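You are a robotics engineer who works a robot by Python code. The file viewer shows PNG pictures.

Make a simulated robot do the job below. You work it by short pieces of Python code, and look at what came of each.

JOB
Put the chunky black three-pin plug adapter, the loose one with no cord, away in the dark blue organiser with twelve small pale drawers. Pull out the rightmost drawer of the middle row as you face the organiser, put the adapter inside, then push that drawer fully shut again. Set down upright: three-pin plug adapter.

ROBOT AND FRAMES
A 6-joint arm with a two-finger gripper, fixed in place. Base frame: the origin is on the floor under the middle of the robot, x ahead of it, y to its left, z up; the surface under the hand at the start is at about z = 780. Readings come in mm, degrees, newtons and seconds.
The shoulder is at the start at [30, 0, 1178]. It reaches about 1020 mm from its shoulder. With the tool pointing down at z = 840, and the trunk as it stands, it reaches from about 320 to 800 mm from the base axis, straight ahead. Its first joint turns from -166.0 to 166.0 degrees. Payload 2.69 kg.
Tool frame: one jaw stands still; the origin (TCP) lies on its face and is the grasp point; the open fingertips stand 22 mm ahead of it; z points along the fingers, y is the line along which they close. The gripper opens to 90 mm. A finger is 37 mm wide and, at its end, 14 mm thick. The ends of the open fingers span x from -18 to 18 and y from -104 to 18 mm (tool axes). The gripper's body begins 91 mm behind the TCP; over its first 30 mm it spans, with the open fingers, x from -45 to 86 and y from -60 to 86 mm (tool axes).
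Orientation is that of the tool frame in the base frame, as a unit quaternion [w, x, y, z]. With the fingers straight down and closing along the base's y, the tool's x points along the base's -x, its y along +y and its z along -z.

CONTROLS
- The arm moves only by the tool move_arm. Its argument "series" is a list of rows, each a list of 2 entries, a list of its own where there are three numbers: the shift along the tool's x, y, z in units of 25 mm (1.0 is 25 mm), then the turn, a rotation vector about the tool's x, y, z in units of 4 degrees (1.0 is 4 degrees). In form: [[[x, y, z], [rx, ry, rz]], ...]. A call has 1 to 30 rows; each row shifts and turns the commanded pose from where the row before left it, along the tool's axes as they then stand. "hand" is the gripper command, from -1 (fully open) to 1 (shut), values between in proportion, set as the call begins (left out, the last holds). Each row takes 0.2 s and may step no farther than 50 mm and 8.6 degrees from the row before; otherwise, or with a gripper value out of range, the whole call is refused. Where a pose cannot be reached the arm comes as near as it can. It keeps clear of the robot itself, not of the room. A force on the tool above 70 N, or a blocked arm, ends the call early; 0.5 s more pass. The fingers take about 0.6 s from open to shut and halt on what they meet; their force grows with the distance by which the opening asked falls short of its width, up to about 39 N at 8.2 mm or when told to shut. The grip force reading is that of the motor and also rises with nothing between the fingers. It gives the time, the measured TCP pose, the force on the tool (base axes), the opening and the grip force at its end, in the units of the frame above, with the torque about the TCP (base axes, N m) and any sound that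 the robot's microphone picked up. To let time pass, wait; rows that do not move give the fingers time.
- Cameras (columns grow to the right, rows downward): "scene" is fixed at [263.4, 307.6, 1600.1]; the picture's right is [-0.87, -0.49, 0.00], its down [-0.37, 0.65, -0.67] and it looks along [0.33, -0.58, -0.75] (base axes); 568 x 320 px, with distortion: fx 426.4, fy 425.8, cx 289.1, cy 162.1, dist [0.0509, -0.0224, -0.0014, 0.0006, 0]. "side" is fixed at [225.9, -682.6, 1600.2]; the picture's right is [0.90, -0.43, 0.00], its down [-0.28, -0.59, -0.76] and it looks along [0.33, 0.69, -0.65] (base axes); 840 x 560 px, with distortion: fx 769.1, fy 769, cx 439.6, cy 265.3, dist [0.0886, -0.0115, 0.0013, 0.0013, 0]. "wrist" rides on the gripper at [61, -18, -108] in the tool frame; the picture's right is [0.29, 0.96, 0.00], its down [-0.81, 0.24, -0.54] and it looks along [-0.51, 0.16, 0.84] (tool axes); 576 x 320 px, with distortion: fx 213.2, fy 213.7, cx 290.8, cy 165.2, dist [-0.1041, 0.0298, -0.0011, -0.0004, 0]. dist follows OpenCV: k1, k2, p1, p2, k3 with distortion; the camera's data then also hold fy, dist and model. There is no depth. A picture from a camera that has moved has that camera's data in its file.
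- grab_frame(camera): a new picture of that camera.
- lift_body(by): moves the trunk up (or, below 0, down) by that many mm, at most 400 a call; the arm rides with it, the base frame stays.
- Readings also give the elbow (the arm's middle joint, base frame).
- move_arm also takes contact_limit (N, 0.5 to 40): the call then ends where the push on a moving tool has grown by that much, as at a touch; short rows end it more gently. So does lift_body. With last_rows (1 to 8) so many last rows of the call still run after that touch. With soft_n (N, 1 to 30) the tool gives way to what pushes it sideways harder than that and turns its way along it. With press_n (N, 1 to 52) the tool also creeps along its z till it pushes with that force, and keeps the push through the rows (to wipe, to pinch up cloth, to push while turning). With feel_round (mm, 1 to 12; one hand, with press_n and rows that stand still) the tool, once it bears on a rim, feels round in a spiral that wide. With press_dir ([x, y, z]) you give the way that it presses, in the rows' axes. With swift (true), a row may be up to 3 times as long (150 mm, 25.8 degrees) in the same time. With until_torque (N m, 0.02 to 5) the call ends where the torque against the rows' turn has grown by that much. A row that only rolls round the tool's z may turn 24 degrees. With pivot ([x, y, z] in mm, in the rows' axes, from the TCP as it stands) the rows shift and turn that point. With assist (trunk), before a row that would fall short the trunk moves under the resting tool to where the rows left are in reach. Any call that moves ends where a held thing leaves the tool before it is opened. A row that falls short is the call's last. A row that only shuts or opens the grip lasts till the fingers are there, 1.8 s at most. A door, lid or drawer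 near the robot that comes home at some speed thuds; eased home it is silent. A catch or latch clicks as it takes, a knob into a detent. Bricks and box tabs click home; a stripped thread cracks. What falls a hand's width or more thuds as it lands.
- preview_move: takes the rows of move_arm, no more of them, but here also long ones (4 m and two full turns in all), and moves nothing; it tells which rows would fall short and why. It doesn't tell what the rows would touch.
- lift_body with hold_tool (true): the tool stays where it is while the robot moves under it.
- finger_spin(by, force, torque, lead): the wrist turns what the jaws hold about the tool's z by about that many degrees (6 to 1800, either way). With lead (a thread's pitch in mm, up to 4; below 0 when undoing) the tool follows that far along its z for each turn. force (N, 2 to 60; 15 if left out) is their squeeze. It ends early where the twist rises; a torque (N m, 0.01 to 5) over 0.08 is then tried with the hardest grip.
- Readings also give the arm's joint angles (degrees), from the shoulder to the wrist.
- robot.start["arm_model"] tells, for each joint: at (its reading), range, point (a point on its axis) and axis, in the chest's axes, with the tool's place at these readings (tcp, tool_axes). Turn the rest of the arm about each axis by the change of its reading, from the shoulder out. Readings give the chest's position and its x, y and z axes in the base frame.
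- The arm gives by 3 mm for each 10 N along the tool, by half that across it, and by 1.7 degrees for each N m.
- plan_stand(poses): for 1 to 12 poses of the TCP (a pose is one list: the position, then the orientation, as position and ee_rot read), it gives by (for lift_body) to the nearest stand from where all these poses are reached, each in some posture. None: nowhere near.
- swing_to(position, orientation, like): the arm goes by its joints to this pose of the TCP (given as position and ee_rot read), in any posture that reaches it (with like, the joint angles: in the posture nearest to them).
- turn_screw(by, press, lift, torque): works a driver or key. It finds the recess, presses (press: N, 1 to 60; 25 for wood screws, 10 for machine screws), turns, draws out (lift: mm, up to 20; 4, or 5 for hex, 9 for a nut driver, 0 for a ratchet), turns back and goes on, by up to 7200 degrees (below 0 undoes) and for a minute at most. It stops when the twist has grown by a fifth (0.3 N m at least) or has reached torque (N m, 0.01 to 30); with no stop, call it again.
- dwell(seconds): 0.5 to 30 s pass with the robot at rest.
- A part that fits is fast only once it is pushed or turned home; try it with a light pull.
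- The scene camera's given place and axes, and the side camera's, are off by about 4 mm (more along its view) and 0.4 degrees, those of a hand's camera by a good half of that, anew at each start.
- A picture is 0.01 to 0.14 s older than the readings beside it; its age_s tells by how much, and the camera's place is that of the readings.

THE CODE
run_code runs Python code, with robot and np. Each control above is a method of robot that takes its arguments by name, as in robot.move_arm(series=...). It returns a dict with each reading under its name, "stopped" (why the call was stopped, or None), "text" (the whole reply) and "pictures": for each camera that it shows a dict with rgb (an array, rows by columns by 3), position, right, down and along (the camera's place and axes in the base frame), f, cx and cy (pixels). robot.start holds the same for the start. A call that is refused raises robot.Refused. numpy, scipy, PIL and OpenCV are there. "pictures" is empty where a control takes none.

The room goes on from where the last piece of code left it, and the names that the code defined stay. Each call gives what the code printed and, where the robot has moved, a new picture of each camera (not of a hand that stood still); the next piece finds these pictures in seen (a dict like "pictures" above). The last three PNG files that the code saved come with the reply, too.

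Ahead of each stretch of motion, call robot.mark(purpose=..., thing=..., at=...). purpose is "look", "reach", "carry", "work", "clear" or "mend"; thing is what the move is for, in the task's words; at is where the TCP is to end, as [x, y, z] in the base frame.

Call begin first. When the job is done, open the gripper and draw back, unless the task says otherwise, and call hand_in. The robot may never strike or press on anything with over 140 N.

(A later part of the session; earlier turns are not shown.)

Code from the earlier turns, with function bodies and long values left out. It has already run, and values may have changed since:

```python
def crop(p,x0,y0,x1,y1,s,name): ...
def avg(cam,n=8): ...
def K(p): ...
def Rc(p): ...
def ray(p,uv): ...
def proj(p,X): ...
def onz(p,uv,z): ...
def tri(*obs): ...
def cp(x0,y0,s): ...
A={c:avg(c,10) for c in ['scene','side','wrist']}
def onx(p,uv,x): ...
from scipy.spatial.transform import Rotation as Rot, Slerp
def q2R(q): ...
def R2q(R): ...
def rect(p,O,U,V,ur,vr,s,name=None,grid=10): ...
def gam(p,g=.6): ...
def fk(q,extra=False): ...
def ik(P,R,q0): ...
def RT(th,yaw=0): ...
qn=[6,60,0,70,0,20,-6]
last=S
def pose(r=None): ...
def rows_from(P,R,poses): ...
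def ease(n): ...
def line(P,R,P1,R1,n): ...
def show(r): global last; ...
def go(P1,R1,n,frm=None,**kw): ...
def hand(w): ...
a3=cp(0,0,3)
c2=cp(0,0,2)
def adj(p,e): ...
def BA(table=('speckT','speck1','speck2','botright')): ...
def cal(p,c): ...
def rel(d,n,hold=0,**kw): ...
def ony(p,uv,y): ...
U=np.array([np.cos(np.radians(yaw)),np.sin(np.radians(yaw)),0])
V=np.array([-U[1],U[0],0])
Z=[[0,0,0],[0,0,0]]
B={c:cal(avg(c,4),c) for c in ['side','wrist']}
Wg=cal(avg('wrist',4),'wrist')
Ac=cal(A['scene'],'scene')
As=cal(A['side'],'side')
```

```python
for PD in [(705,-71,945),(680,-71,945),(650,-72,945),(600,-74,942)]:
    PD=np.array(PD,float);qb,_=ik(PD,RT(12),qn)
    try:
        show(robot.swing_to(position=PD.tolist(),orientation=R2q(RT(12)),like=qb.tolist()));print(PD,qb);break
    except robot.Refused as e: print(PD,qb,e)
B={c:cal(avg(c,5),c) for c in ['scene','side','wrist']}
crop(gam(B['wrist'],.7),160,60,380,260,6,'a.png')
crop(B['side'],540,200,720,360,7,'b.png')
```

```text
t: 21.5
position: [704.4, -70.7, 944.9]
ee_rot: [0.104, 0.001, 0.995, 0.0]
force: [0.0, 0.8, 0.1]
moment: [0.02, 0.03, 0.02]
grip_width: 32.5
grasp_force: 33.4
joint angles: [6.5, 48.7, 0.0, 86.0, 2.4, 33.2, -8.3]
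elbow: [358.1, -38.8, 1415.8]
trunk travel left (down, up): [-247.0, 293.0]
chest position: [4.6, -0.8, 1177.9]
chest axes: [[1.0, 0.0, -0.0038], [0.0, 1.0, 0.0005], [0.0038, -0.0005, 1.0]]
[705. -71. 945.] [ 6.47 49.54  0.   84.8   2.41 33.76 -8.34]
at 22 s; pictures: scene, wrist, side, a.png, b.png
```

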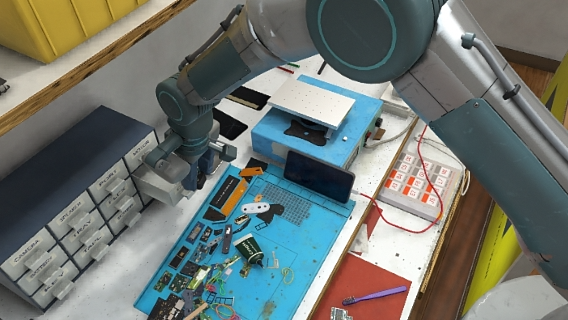

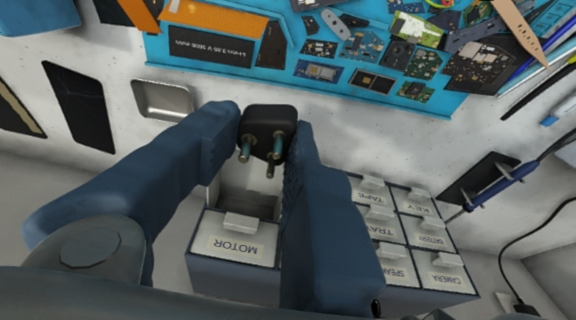

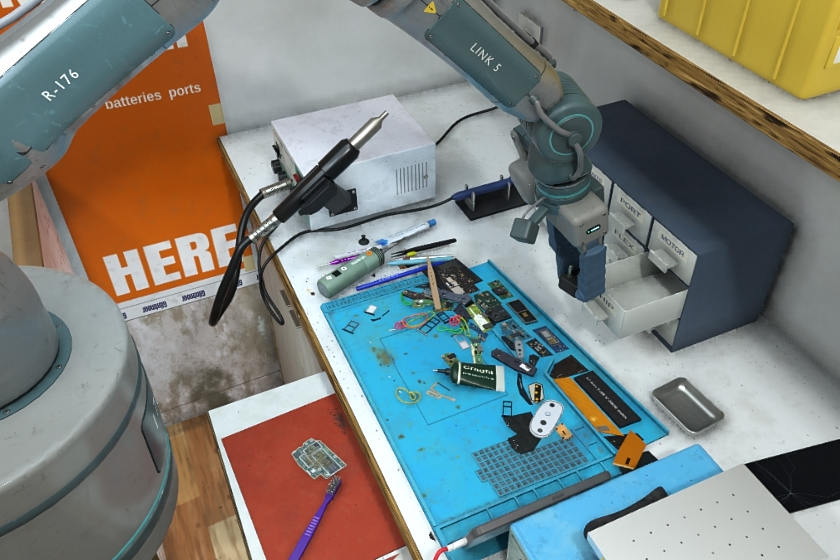

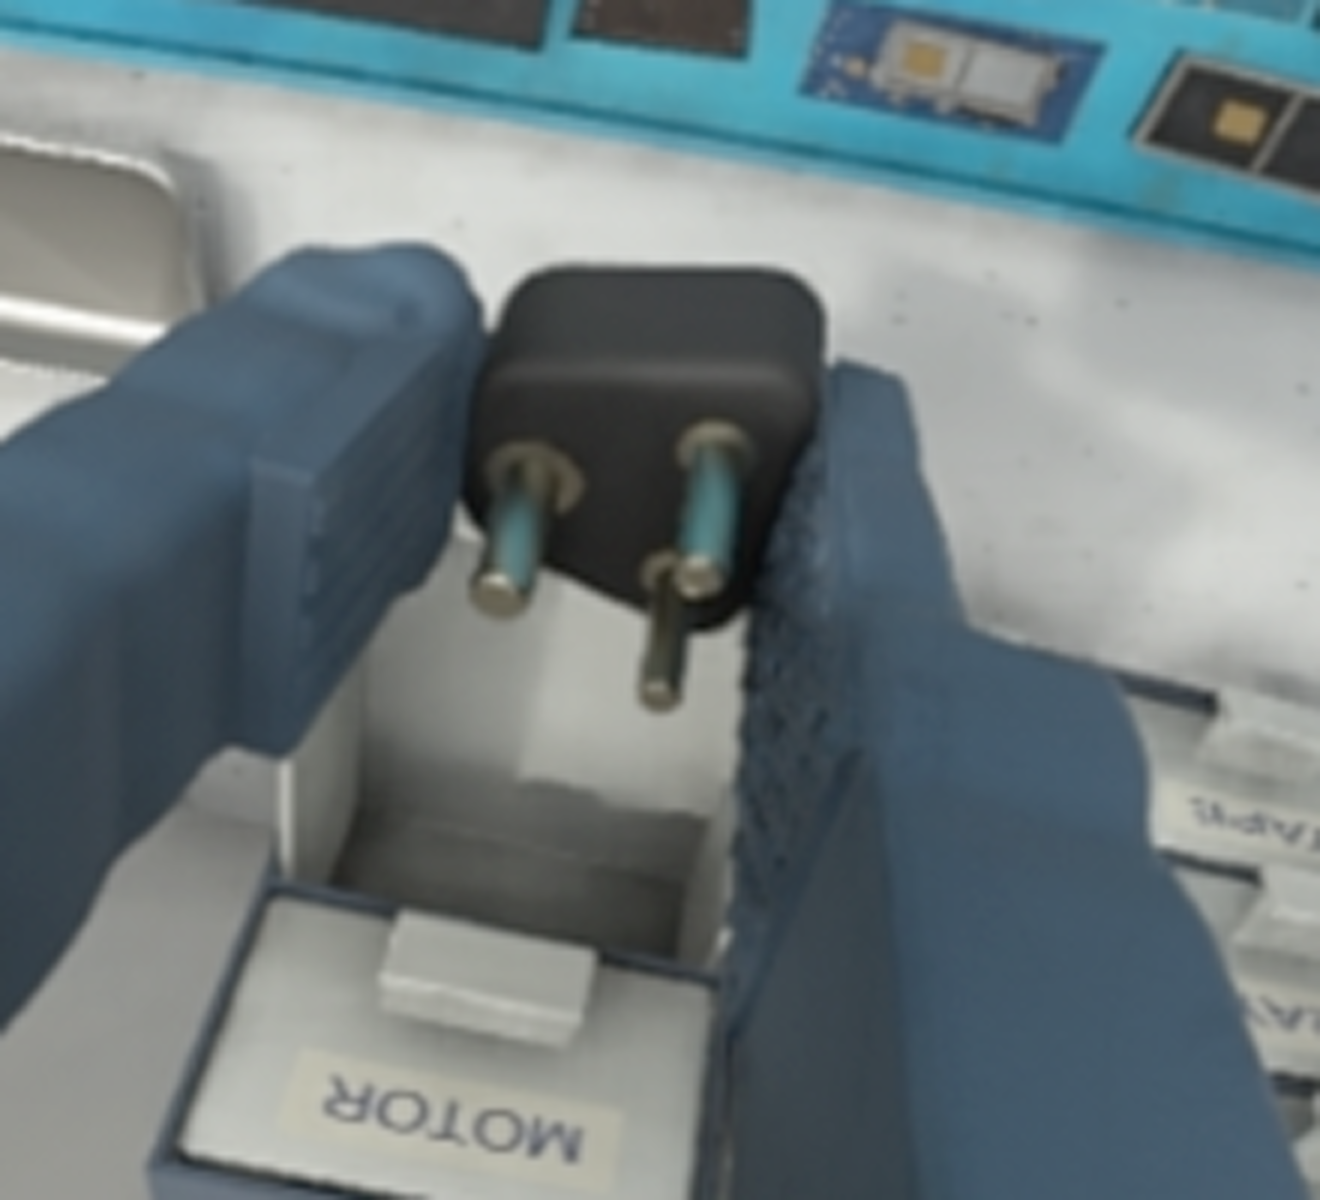

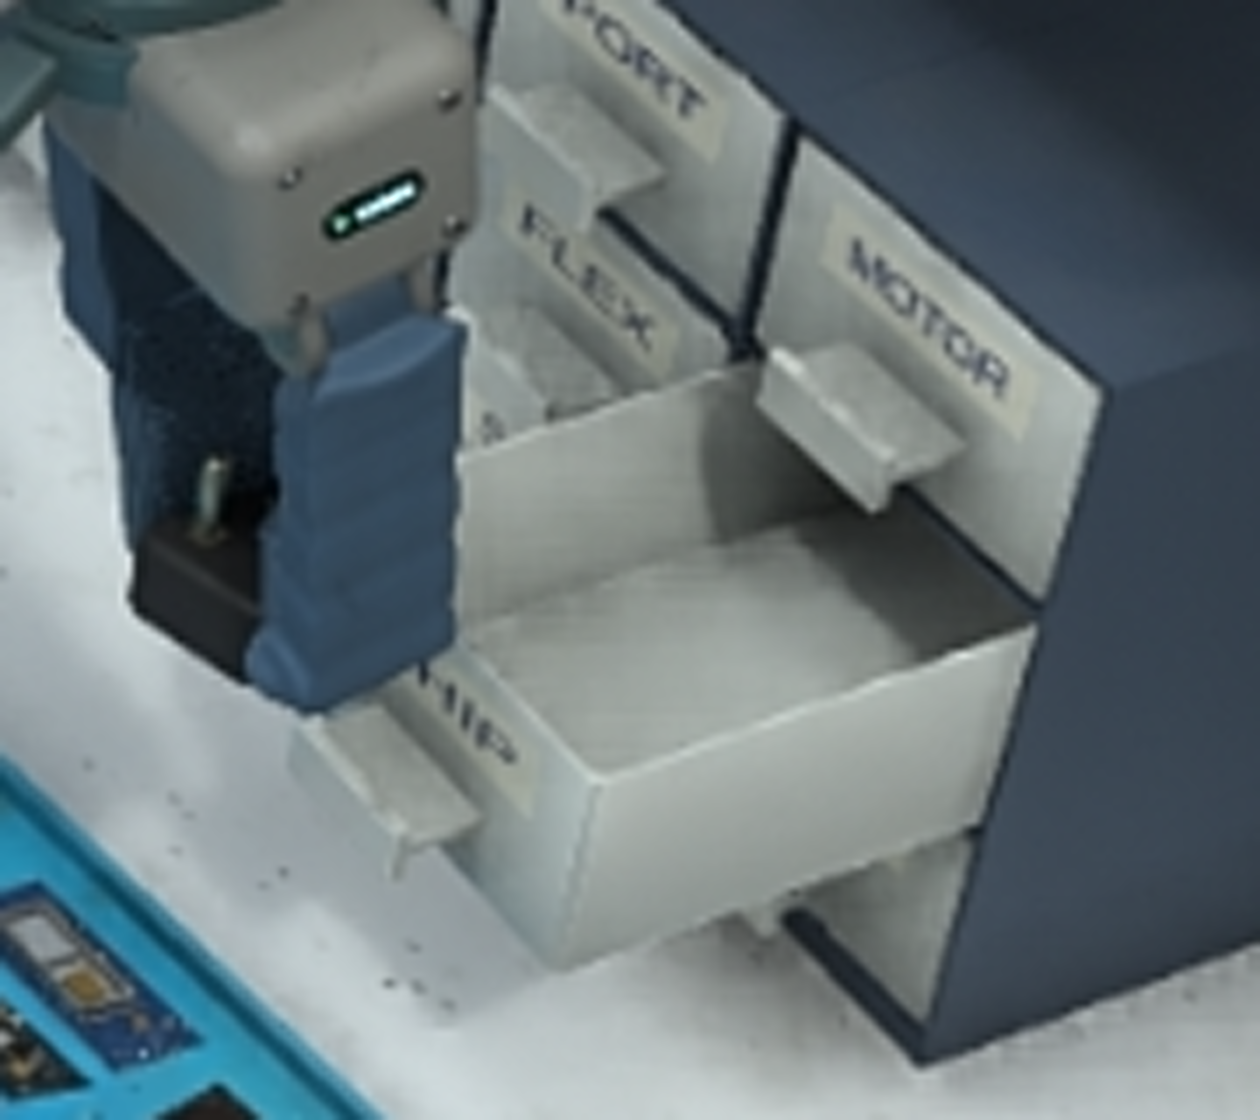

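```python
w=cp(160,60,6)
hl=onx(B['wrist'],w(598,952),829.5);hr=onx(B['wrist'],w(398,910),829.5)
print(hl,hr,onz(B['wrist'],w(285,770),900.5),onz(B['wrist'],w(288,865),900.5))
yc=(hl[1]+hr[1])/2;print('centre',yc)
from scipy.interpolate import PchipInterpolator
def curve(pts,R,R1,n):
    pts=np.array(pts,float);d=np.r_[0,np.cumsum(np.linalg.norm(np.diff(pts,axis=0),axis=1))]
    f=PchipInterpolator(d/d[-1],pts);sl=Slerp([0,1],Rot.from_matrix([R,R1]))
    return [(f(min(s,1)),sl(min(s,1)).as_matrix()) for s in ease(n)]
if abs(yc+91.5)<1.5:
    P,R=pose();y=yc+20.7
    ps=curve([P,(755,y,943),(778,y,936),(786.5,y,918),(787,y,893)],R,RT(12),11)
    print(np.array([p for p,_ in ps]))
    show(robot.move_arm(series=rows_from(P,R,ps)))
    B={c:cal(avg(c,4),c) for c in ['scene','side','wrist']}
    crop(gam(B['wrist'],.7),100,60,420,280,4,'a.png')
    crop(B['side'],540,200,720,360,7,'b.png')
```

```text
[829.5  -72.53 916.72] [ 829.5  -109.43  916.82] [ 818.19 -135.14  900.5 ] [ 849.22 -134.56  900.5 ]
centre -90.98014112898703
[[707.83 -70.65 944.89]
 [715.86 -70.55 944.8 ]
 [727.29 -70.43 944.51]
 [741.07 -70.32 943.9 ]
 [756.19 -70.28 942.9 ]
 [772.71 -70.28 938.88]
 [782.86 -70.28 929.7 ]
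 [786.59 -70.28 915.68]
 [786.9  -70.28 904.55]
 [786.99 -70.28 896.5 ]
 [787.   -70.28 893.  ]]
t: 24.2
position: [787.0, -70.4, 893.7]
ee_rot: [0.105, 0.001, 0.994, -0.001]
force: [-0.3, -0.8, -0.4]
moment: [0.0, -0.02, 0.01]
grip_width: 32.5
grasp_force: 33.1
joint angles: [5.7, 63.9, 0.0, 62.6, 1.6, 41.3, -6.8]
elbow: [410.8, -37.7, 1318.8]
joints allow a turn about the tool's z of: [180.0, -160.0]
trunk travel left (down, up): [-247.0, 293.0]
chest position: [5.1, -0.5, 1176.7]
chest axes: [[1.0, 0.0, -0.0044], [0.0, 1.0, 0.0004], [0.0044, -0.0004, 1.0]]
at 24 s; pictures: scene, wrist, side, a.png, b.png
```

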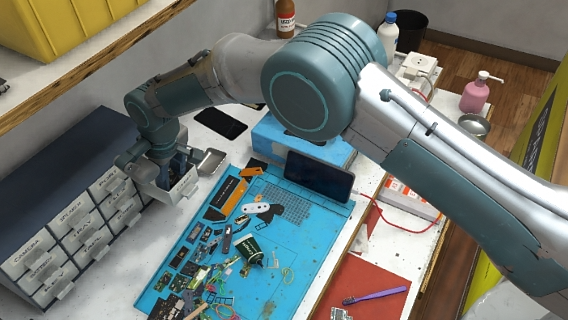

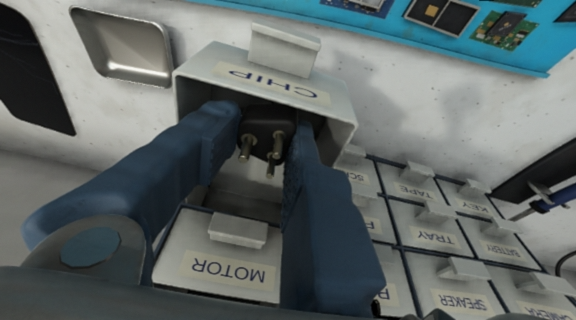

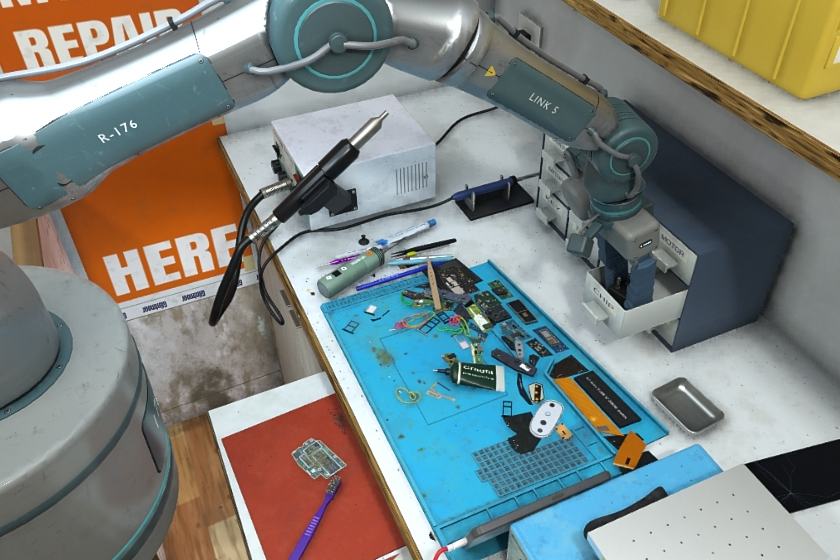

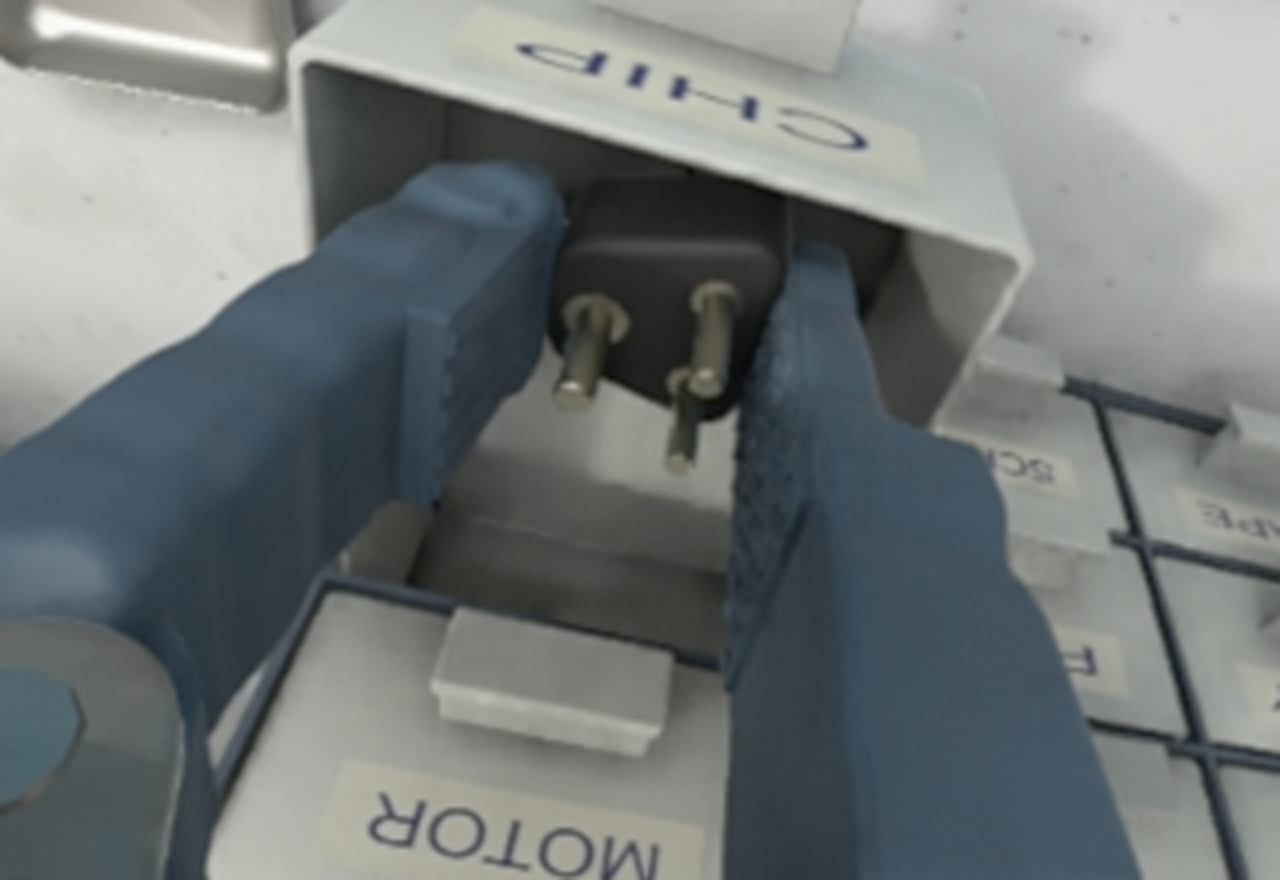

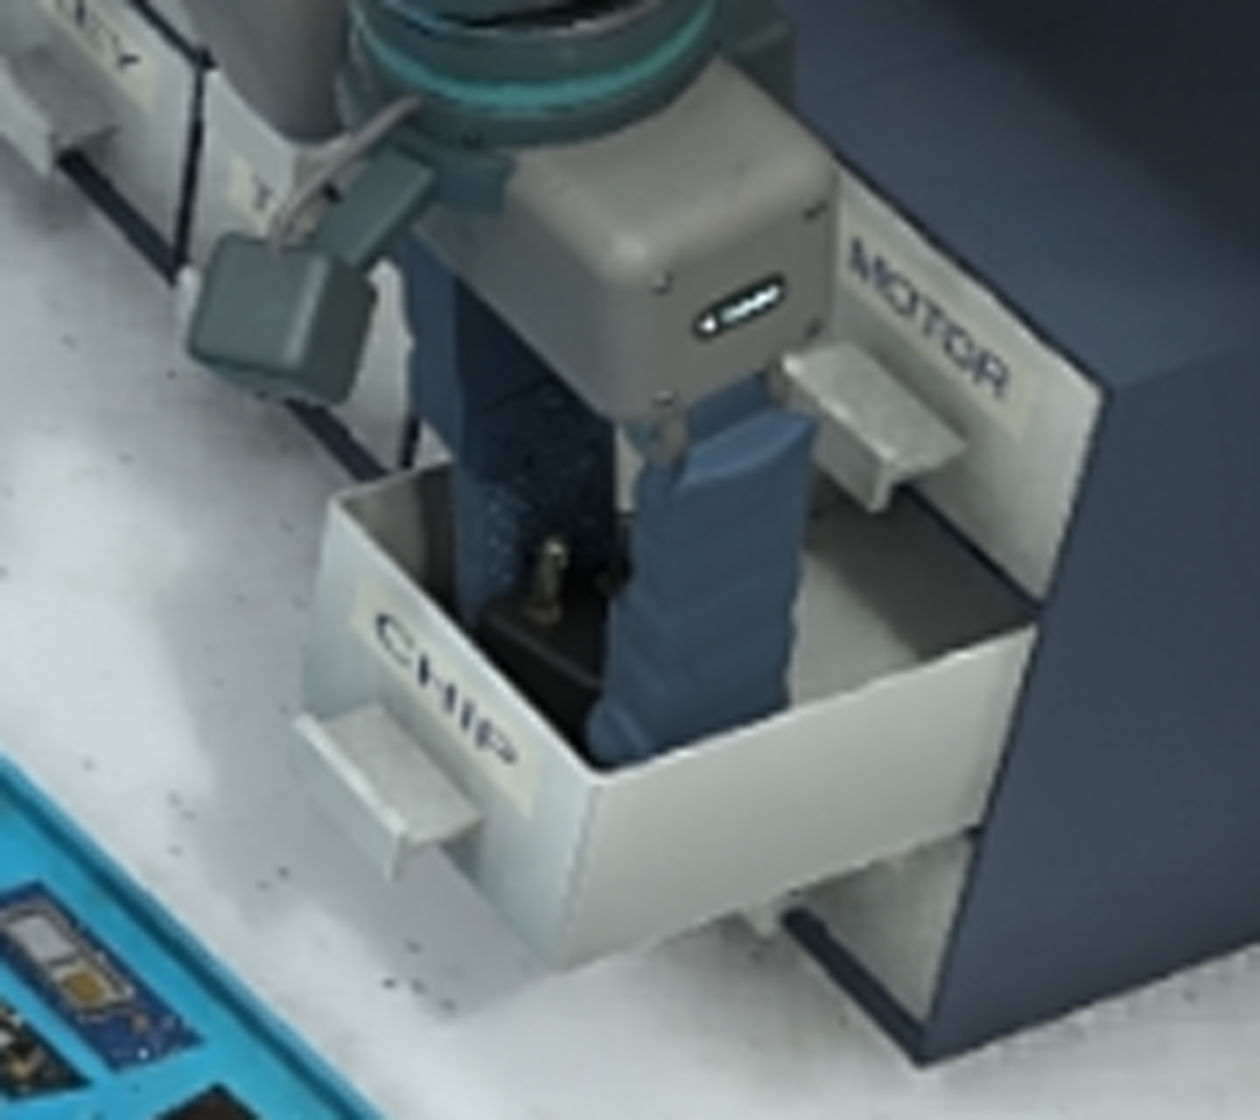

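```python
w=cp(100,60,4)
il=onz(B['wrist'],w(1018,262),900.5);ir=onz(B['wrist'],w(301,60),900.5);print(il,ir)
P,R=pose()
ps=[(P+np.array([0,-0.5*min(1,d/10),-d]),R) for d in (4,8,11,13,14.5,16,17.5,19)]
show(robot.move_arm(series=rows_from(P,R,ps),contact_limit=2.5))
B={c:cal(avg(c,4),c) for c in ['side','wrist']}
crop(gam(B['wrist'],.7),100,60,420,280,4,'a.png')
crop(B['side'],540,200,720,360,7,'b.png')
```

```text
[751.96 -49.15 900.5 ] [ 752.07 -133.65  900.5 ]
t: 25.8
position: [788.3, -71.8, 879.4]
ee_rot: [0.104, 0.001, 0.995, -0.001]
force: [0.4, -0.2, -0.5]
moment: [0.01, 0.0, 0.0]
grip_width: 32.5
grasp_force: 33.4
joint angles: [5.7, 65.2, 0.0, 62.1, 1.7, 40.4, -6.8]
elbow: [413.5, -39.6, 1311.7]
joints allow a turn about the tool's z of: [180.0, -160.0]
trunk travel left (down, up): [-247.0, 293.0]
chest position: [5.0, -0.5, 1176.7]
chest axes: [[1.0, 0.0, -0.0044], [0.0, 1.0, 0.0004], [0.0044, -0.0004, 1.0]]
stopped in row 6: the force on the tool changed by as much as was asked; the commanded pose now lies on the row's line, as far along as the tool got
at 26 s; pictures: scene, wrist, side, a.png, b.png
```

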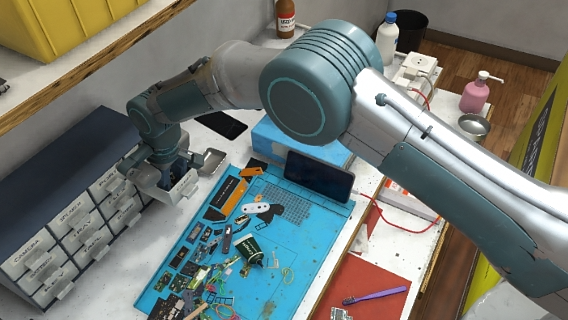

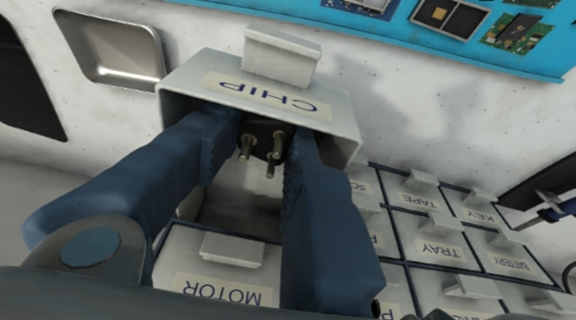

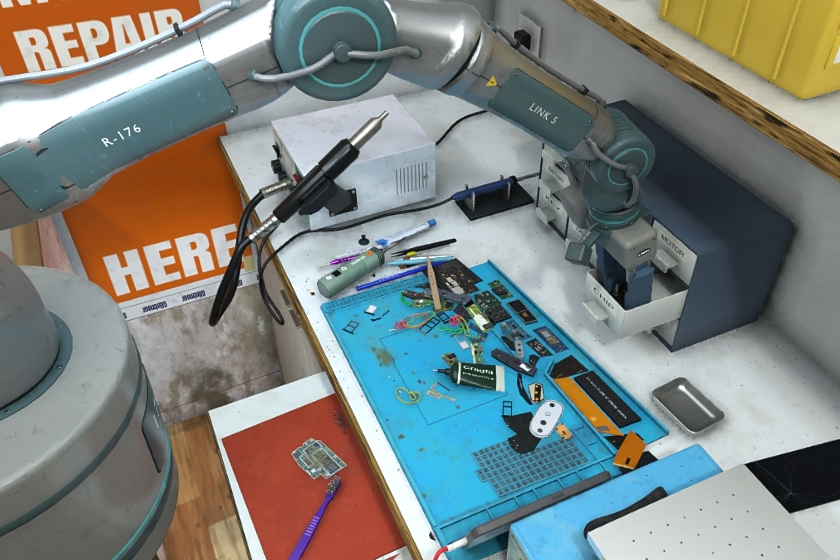

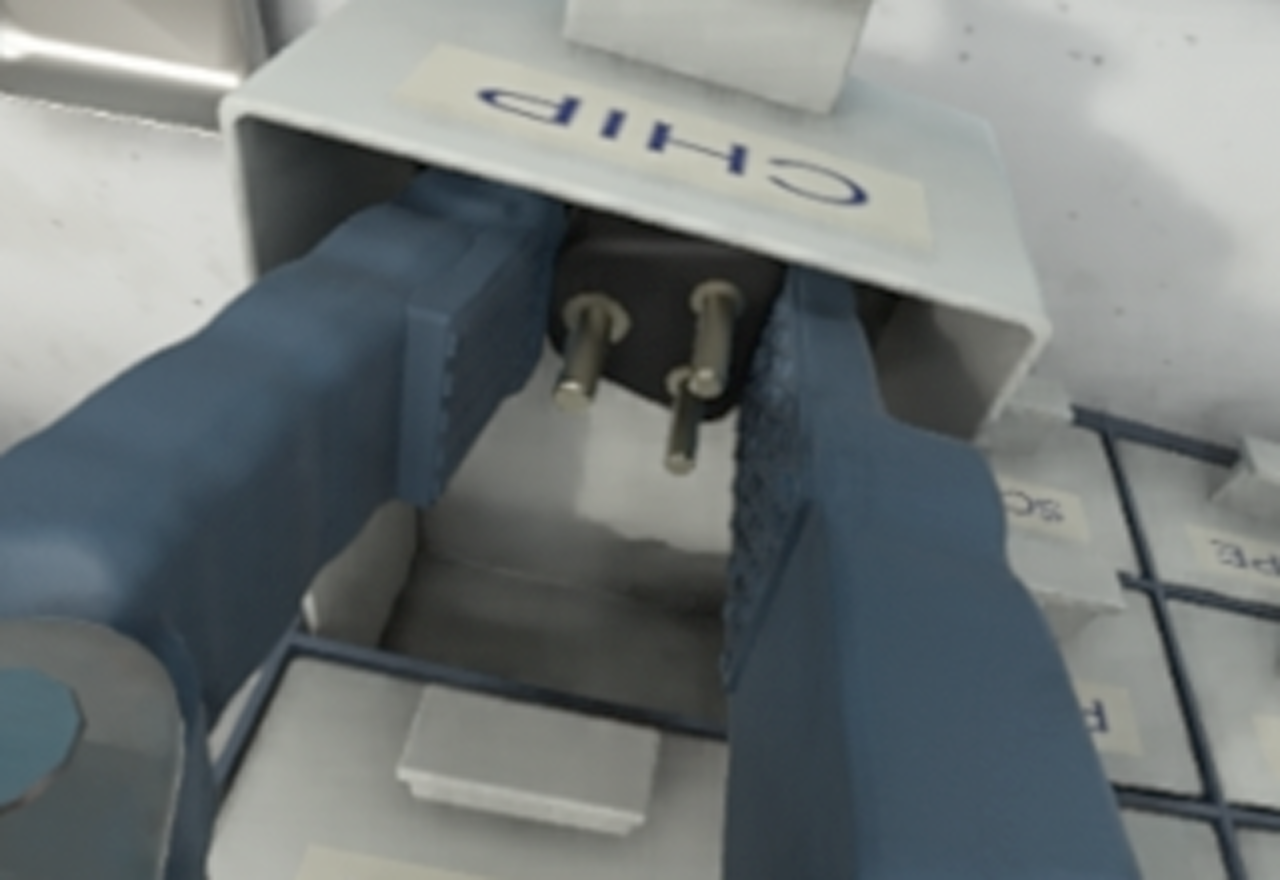

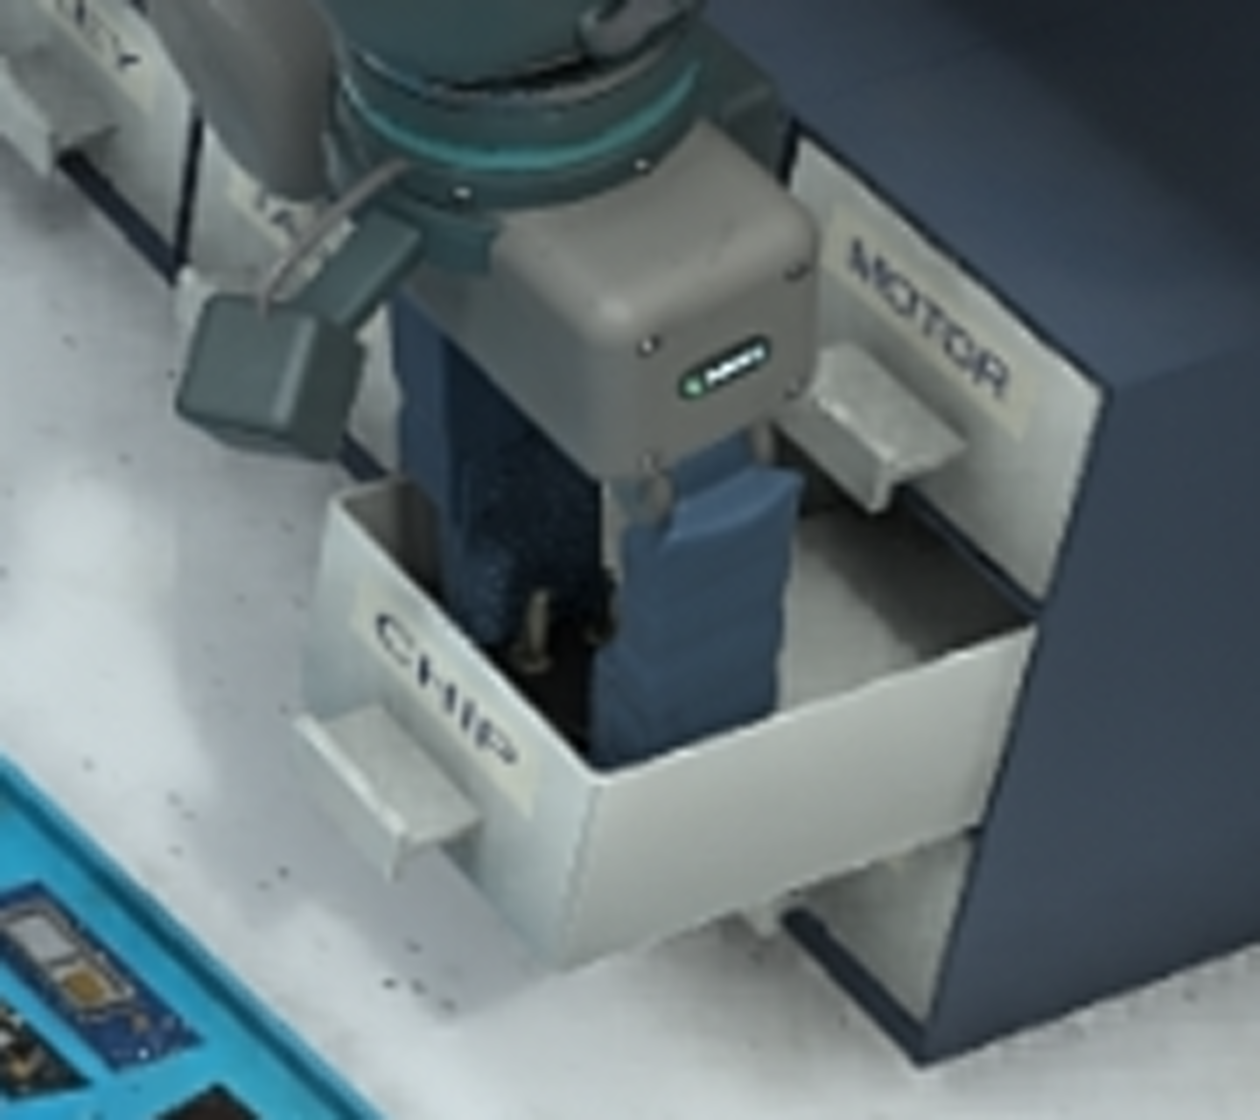

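```python
robot.mark(purpose='clear',thing='three-pin plug adapter',at=[783,-70,936])
P,R=pose()
P1=P+np.array([0,1.6,1.0])
rows=[Z]+rows_from(P,R,[(P1,R)]+line(P1,R,[783,-69.5,936],R,6))
show(robot.move_arm(series=rows,hand=hand(37.5)))
B={c:cal(avg(c,4),c) for c in ['scene','side','wrist']}
crop(gam(B['wrist'],.7),120,10,400,220,5,'a.png')
crop(B['side'],540,200,720,360,7,'b.png')
```

```text
t: 27.9
position: [782.9, -69.7, 936.4]
ee_rot: [0.104, 0.001, 0.995, -0.001]
force: [1.1, -1.0, -0.6]
moment: [0.03, -0.05, -0.01]
grip_width: 37.5
grasp_force: 0.0
joint angles: [5.6, 59.5, 0.0, 64.6, 1.5, 43.8, -6.6]
elbow: [399.0, -38.6, 1348.5]
joints allow a turn about the tool's z of: [180.0, -160.0]
trunk travel left (down, up): [-247.0, 293.0]
chest position: [4.9, -0.5, 1176.7]
chest axes: [[1.0, 0.0, -0.0042], [0.0, 1.0, 0.0004], [0.0042, -0.0004, 1.0]]
at 28 s; pictures: scene, wrist, side, a.png, b.png
```

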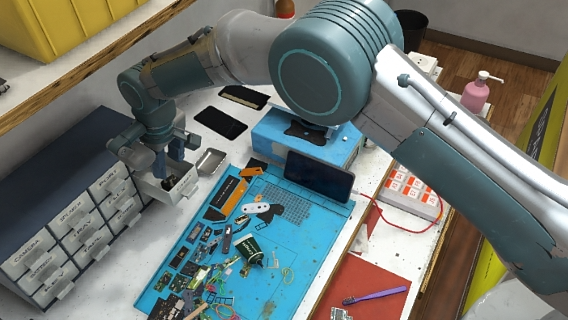

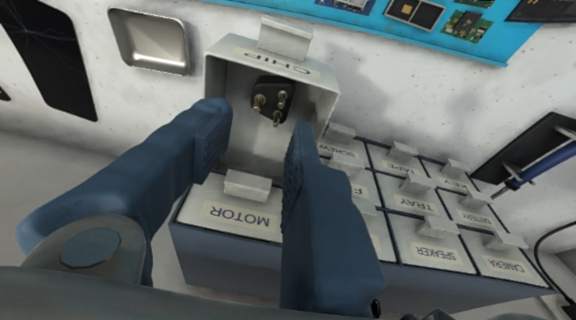

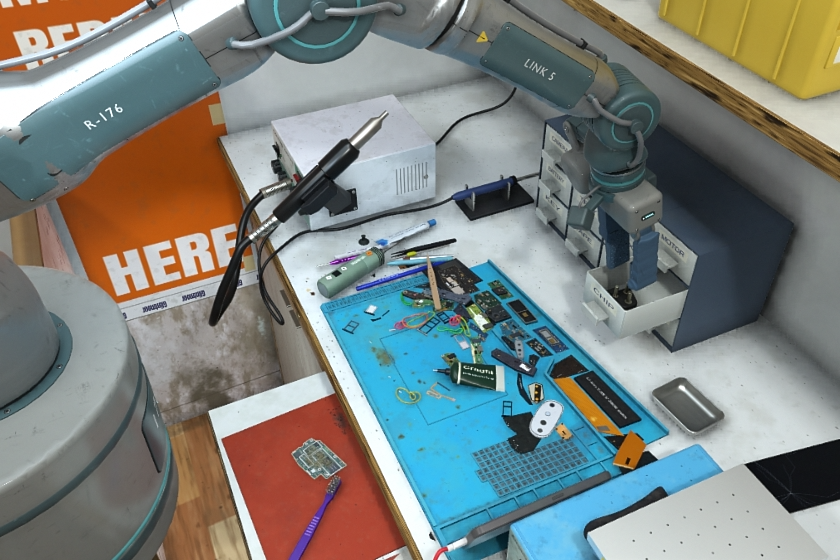

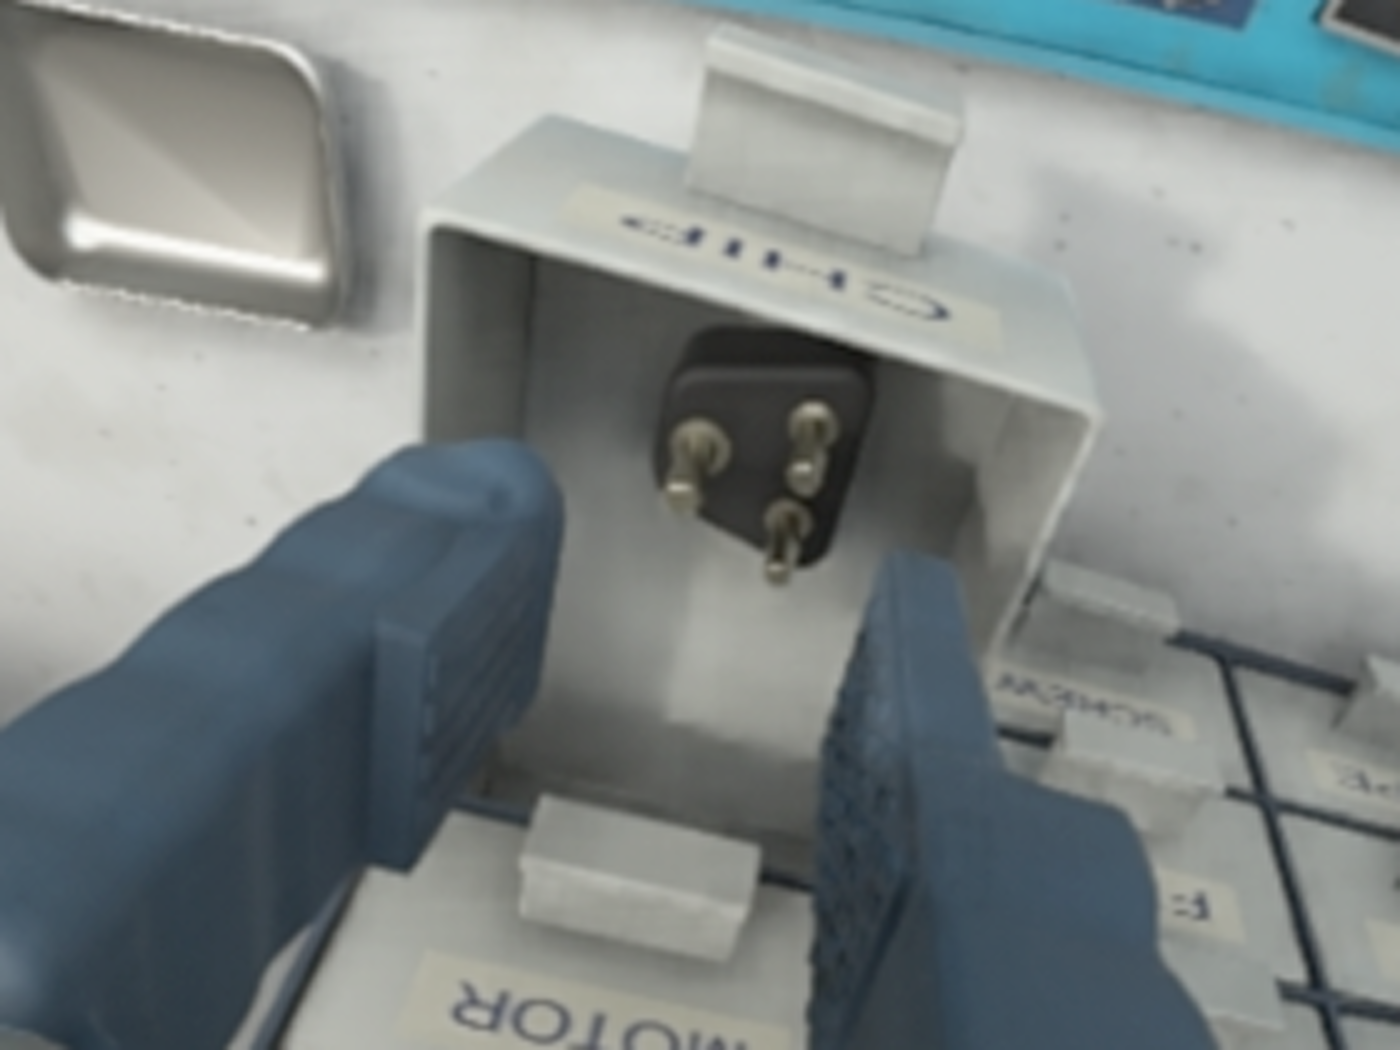

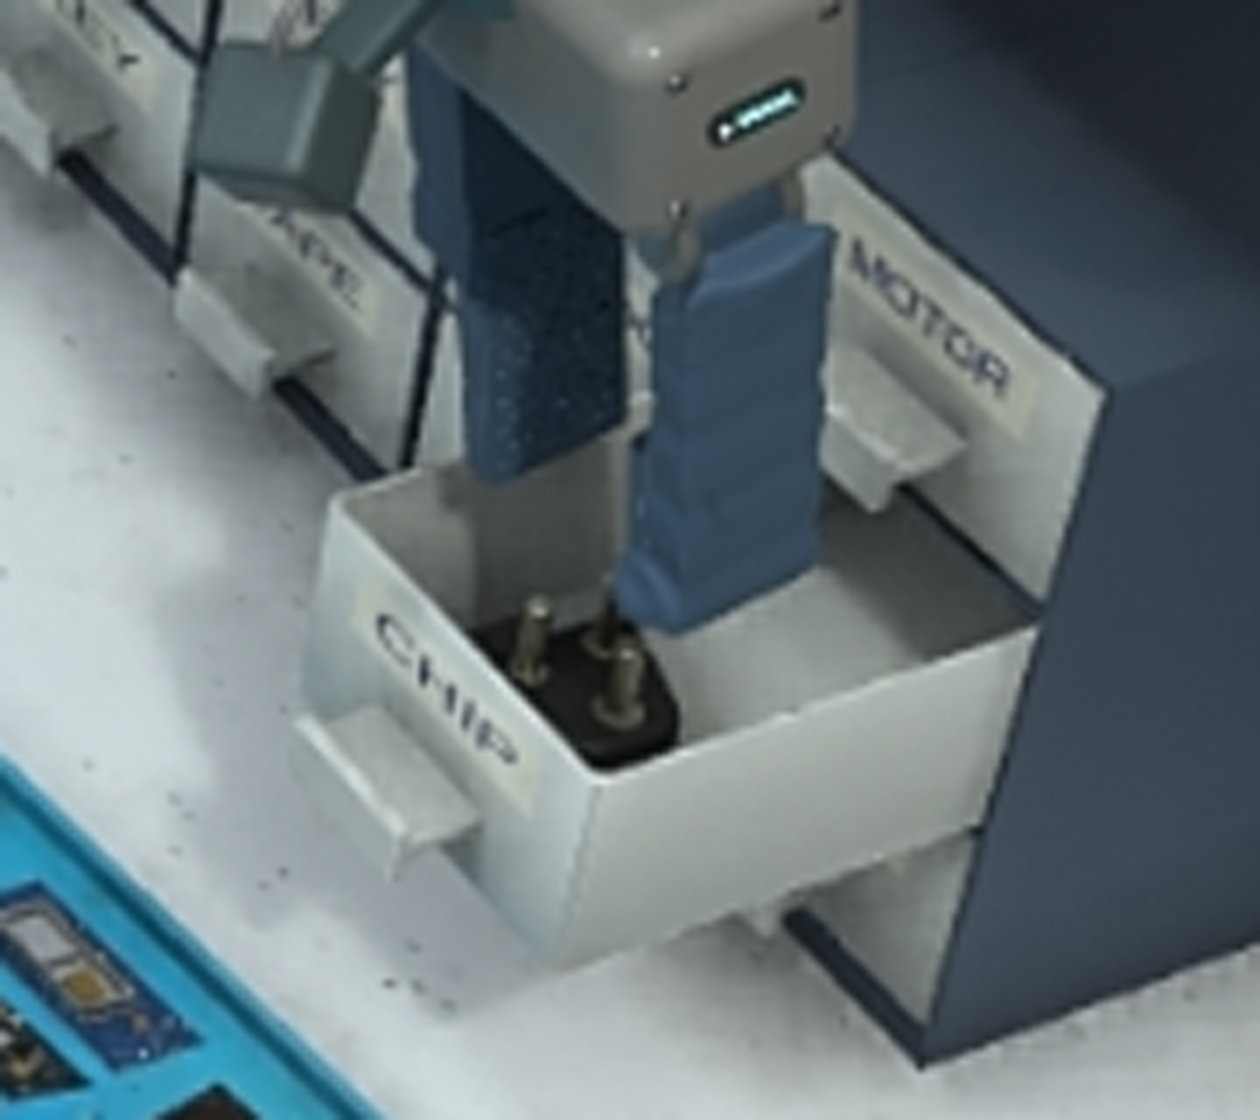

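```python
robot.mark(purpose='reach',thing='rightmost drawer of the middle row',at=[699,-89,875])
P,R=pose();RP=RT(18)
ps=curve([P,(745,-76,938),(718,-83,934),(701,-88,915),(697,-89,890),(699,-89,875)],R,RP,10)
print(np.array([p for p,_ in ps]))
show(robot.move_arm(series=rows_from(P,R,ps),hand=1))
if last['stopped'] is None and np.linalg.norm(np.array(last['position'])-[699,-89,875])<4:
    robot.mark(purpose='work',thing='rightmost drawer of the middle row',at=[808,-89,875])
    P,R=pose()
    xs=list(np.linspace(P[0],798,11)[1:])+[801,803.5,805.5,807.5,809.5,811.5,813.5]
    ps=[(np.array([x,P[1],P[2]]),R) for x in xs]
    show(robot.move_arm(series=rows_from(P,R,ps),contact_limit=6))
B={c:cal(avg(c,4),c) for c in ['scene','side','wrist']}
crop(gam(B['wrist'],.8),140,60,460,320,4,'a.png')
crop(B['side'],580,220,720,370,7,'b.png')
```

```text
[[778.49 -70.24 936.89]
 [768.21 -71.72 937.63]
 [753.71 -74.27 937.98]
 [736.16 -78.05 937.53]
 [718.07 -82.98 934.02]
 [703.8  -87.19 921.02]
 [698.51 -88.63 904.71]
 [697.   -89.   889.63]
 [698.06 -89.   879.38]
 [699.   -89.   875.  ]]
t: 30.3
position: [699.3, -88.5, 874.0]
ee_rot: [0.154, 0.0, 0.988, 0.002]
force: [-0.8, 0.1, -0.4]
moment: [-0.01, 0.02, 0.04]
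grip_width: 0.0
grasp_force: 30.1
joint angles: [8.5, 53.6, 0.0, 90.9, 9.0, 17.9, -16.7]
elbow: [373.4, -54.7, 1386.6]
joints allow a turn about the tool's z of: [190.0, -150.0]
trunk travel left (down, up): [-247.0, 293.0]
chest position: [4.0, -0.4, 1178.1]
chest axes: [[1.0, 0.0, -0.0039], [0.0, 1.0, 0.0006], [0.0039, -0.0006, 1.0]]
t: 36.2
position: [808.9, -88.0, 875.5]
ee_rot: [0.157, 0.0, 0.988, 0.001]
force: [-0.5, -0.5, -1.1]
moment: [-0.02, -0.01, -0.01]
grip_width: 0.0
grasp_force: 30.1
joint angles: [7.2, 66.2, 0.0, 61.9, 4.1, 33.9, -10.3]
elbow: [416.3, -49.0, 1309.5]
joints allow a turn about the tool's z of: [180.0, -160.0]
trunk travel left (down, up): [-247.0, 293.0]
chest position: [4.5, -0.3, 1178.1]
chest axes: [[1.0, 0.0, -0.0043], [0.0, 1.0, 0.0005], [0.0043, -0.0005, 1.0]]
heard: thud
stopped in row 17: the force on the tool changed by as much as was asked; the commanded pose now lies on the row's line, as far along as the tool got
at 36 s; pictures: scene, wrist, side, a.png, b.png
```

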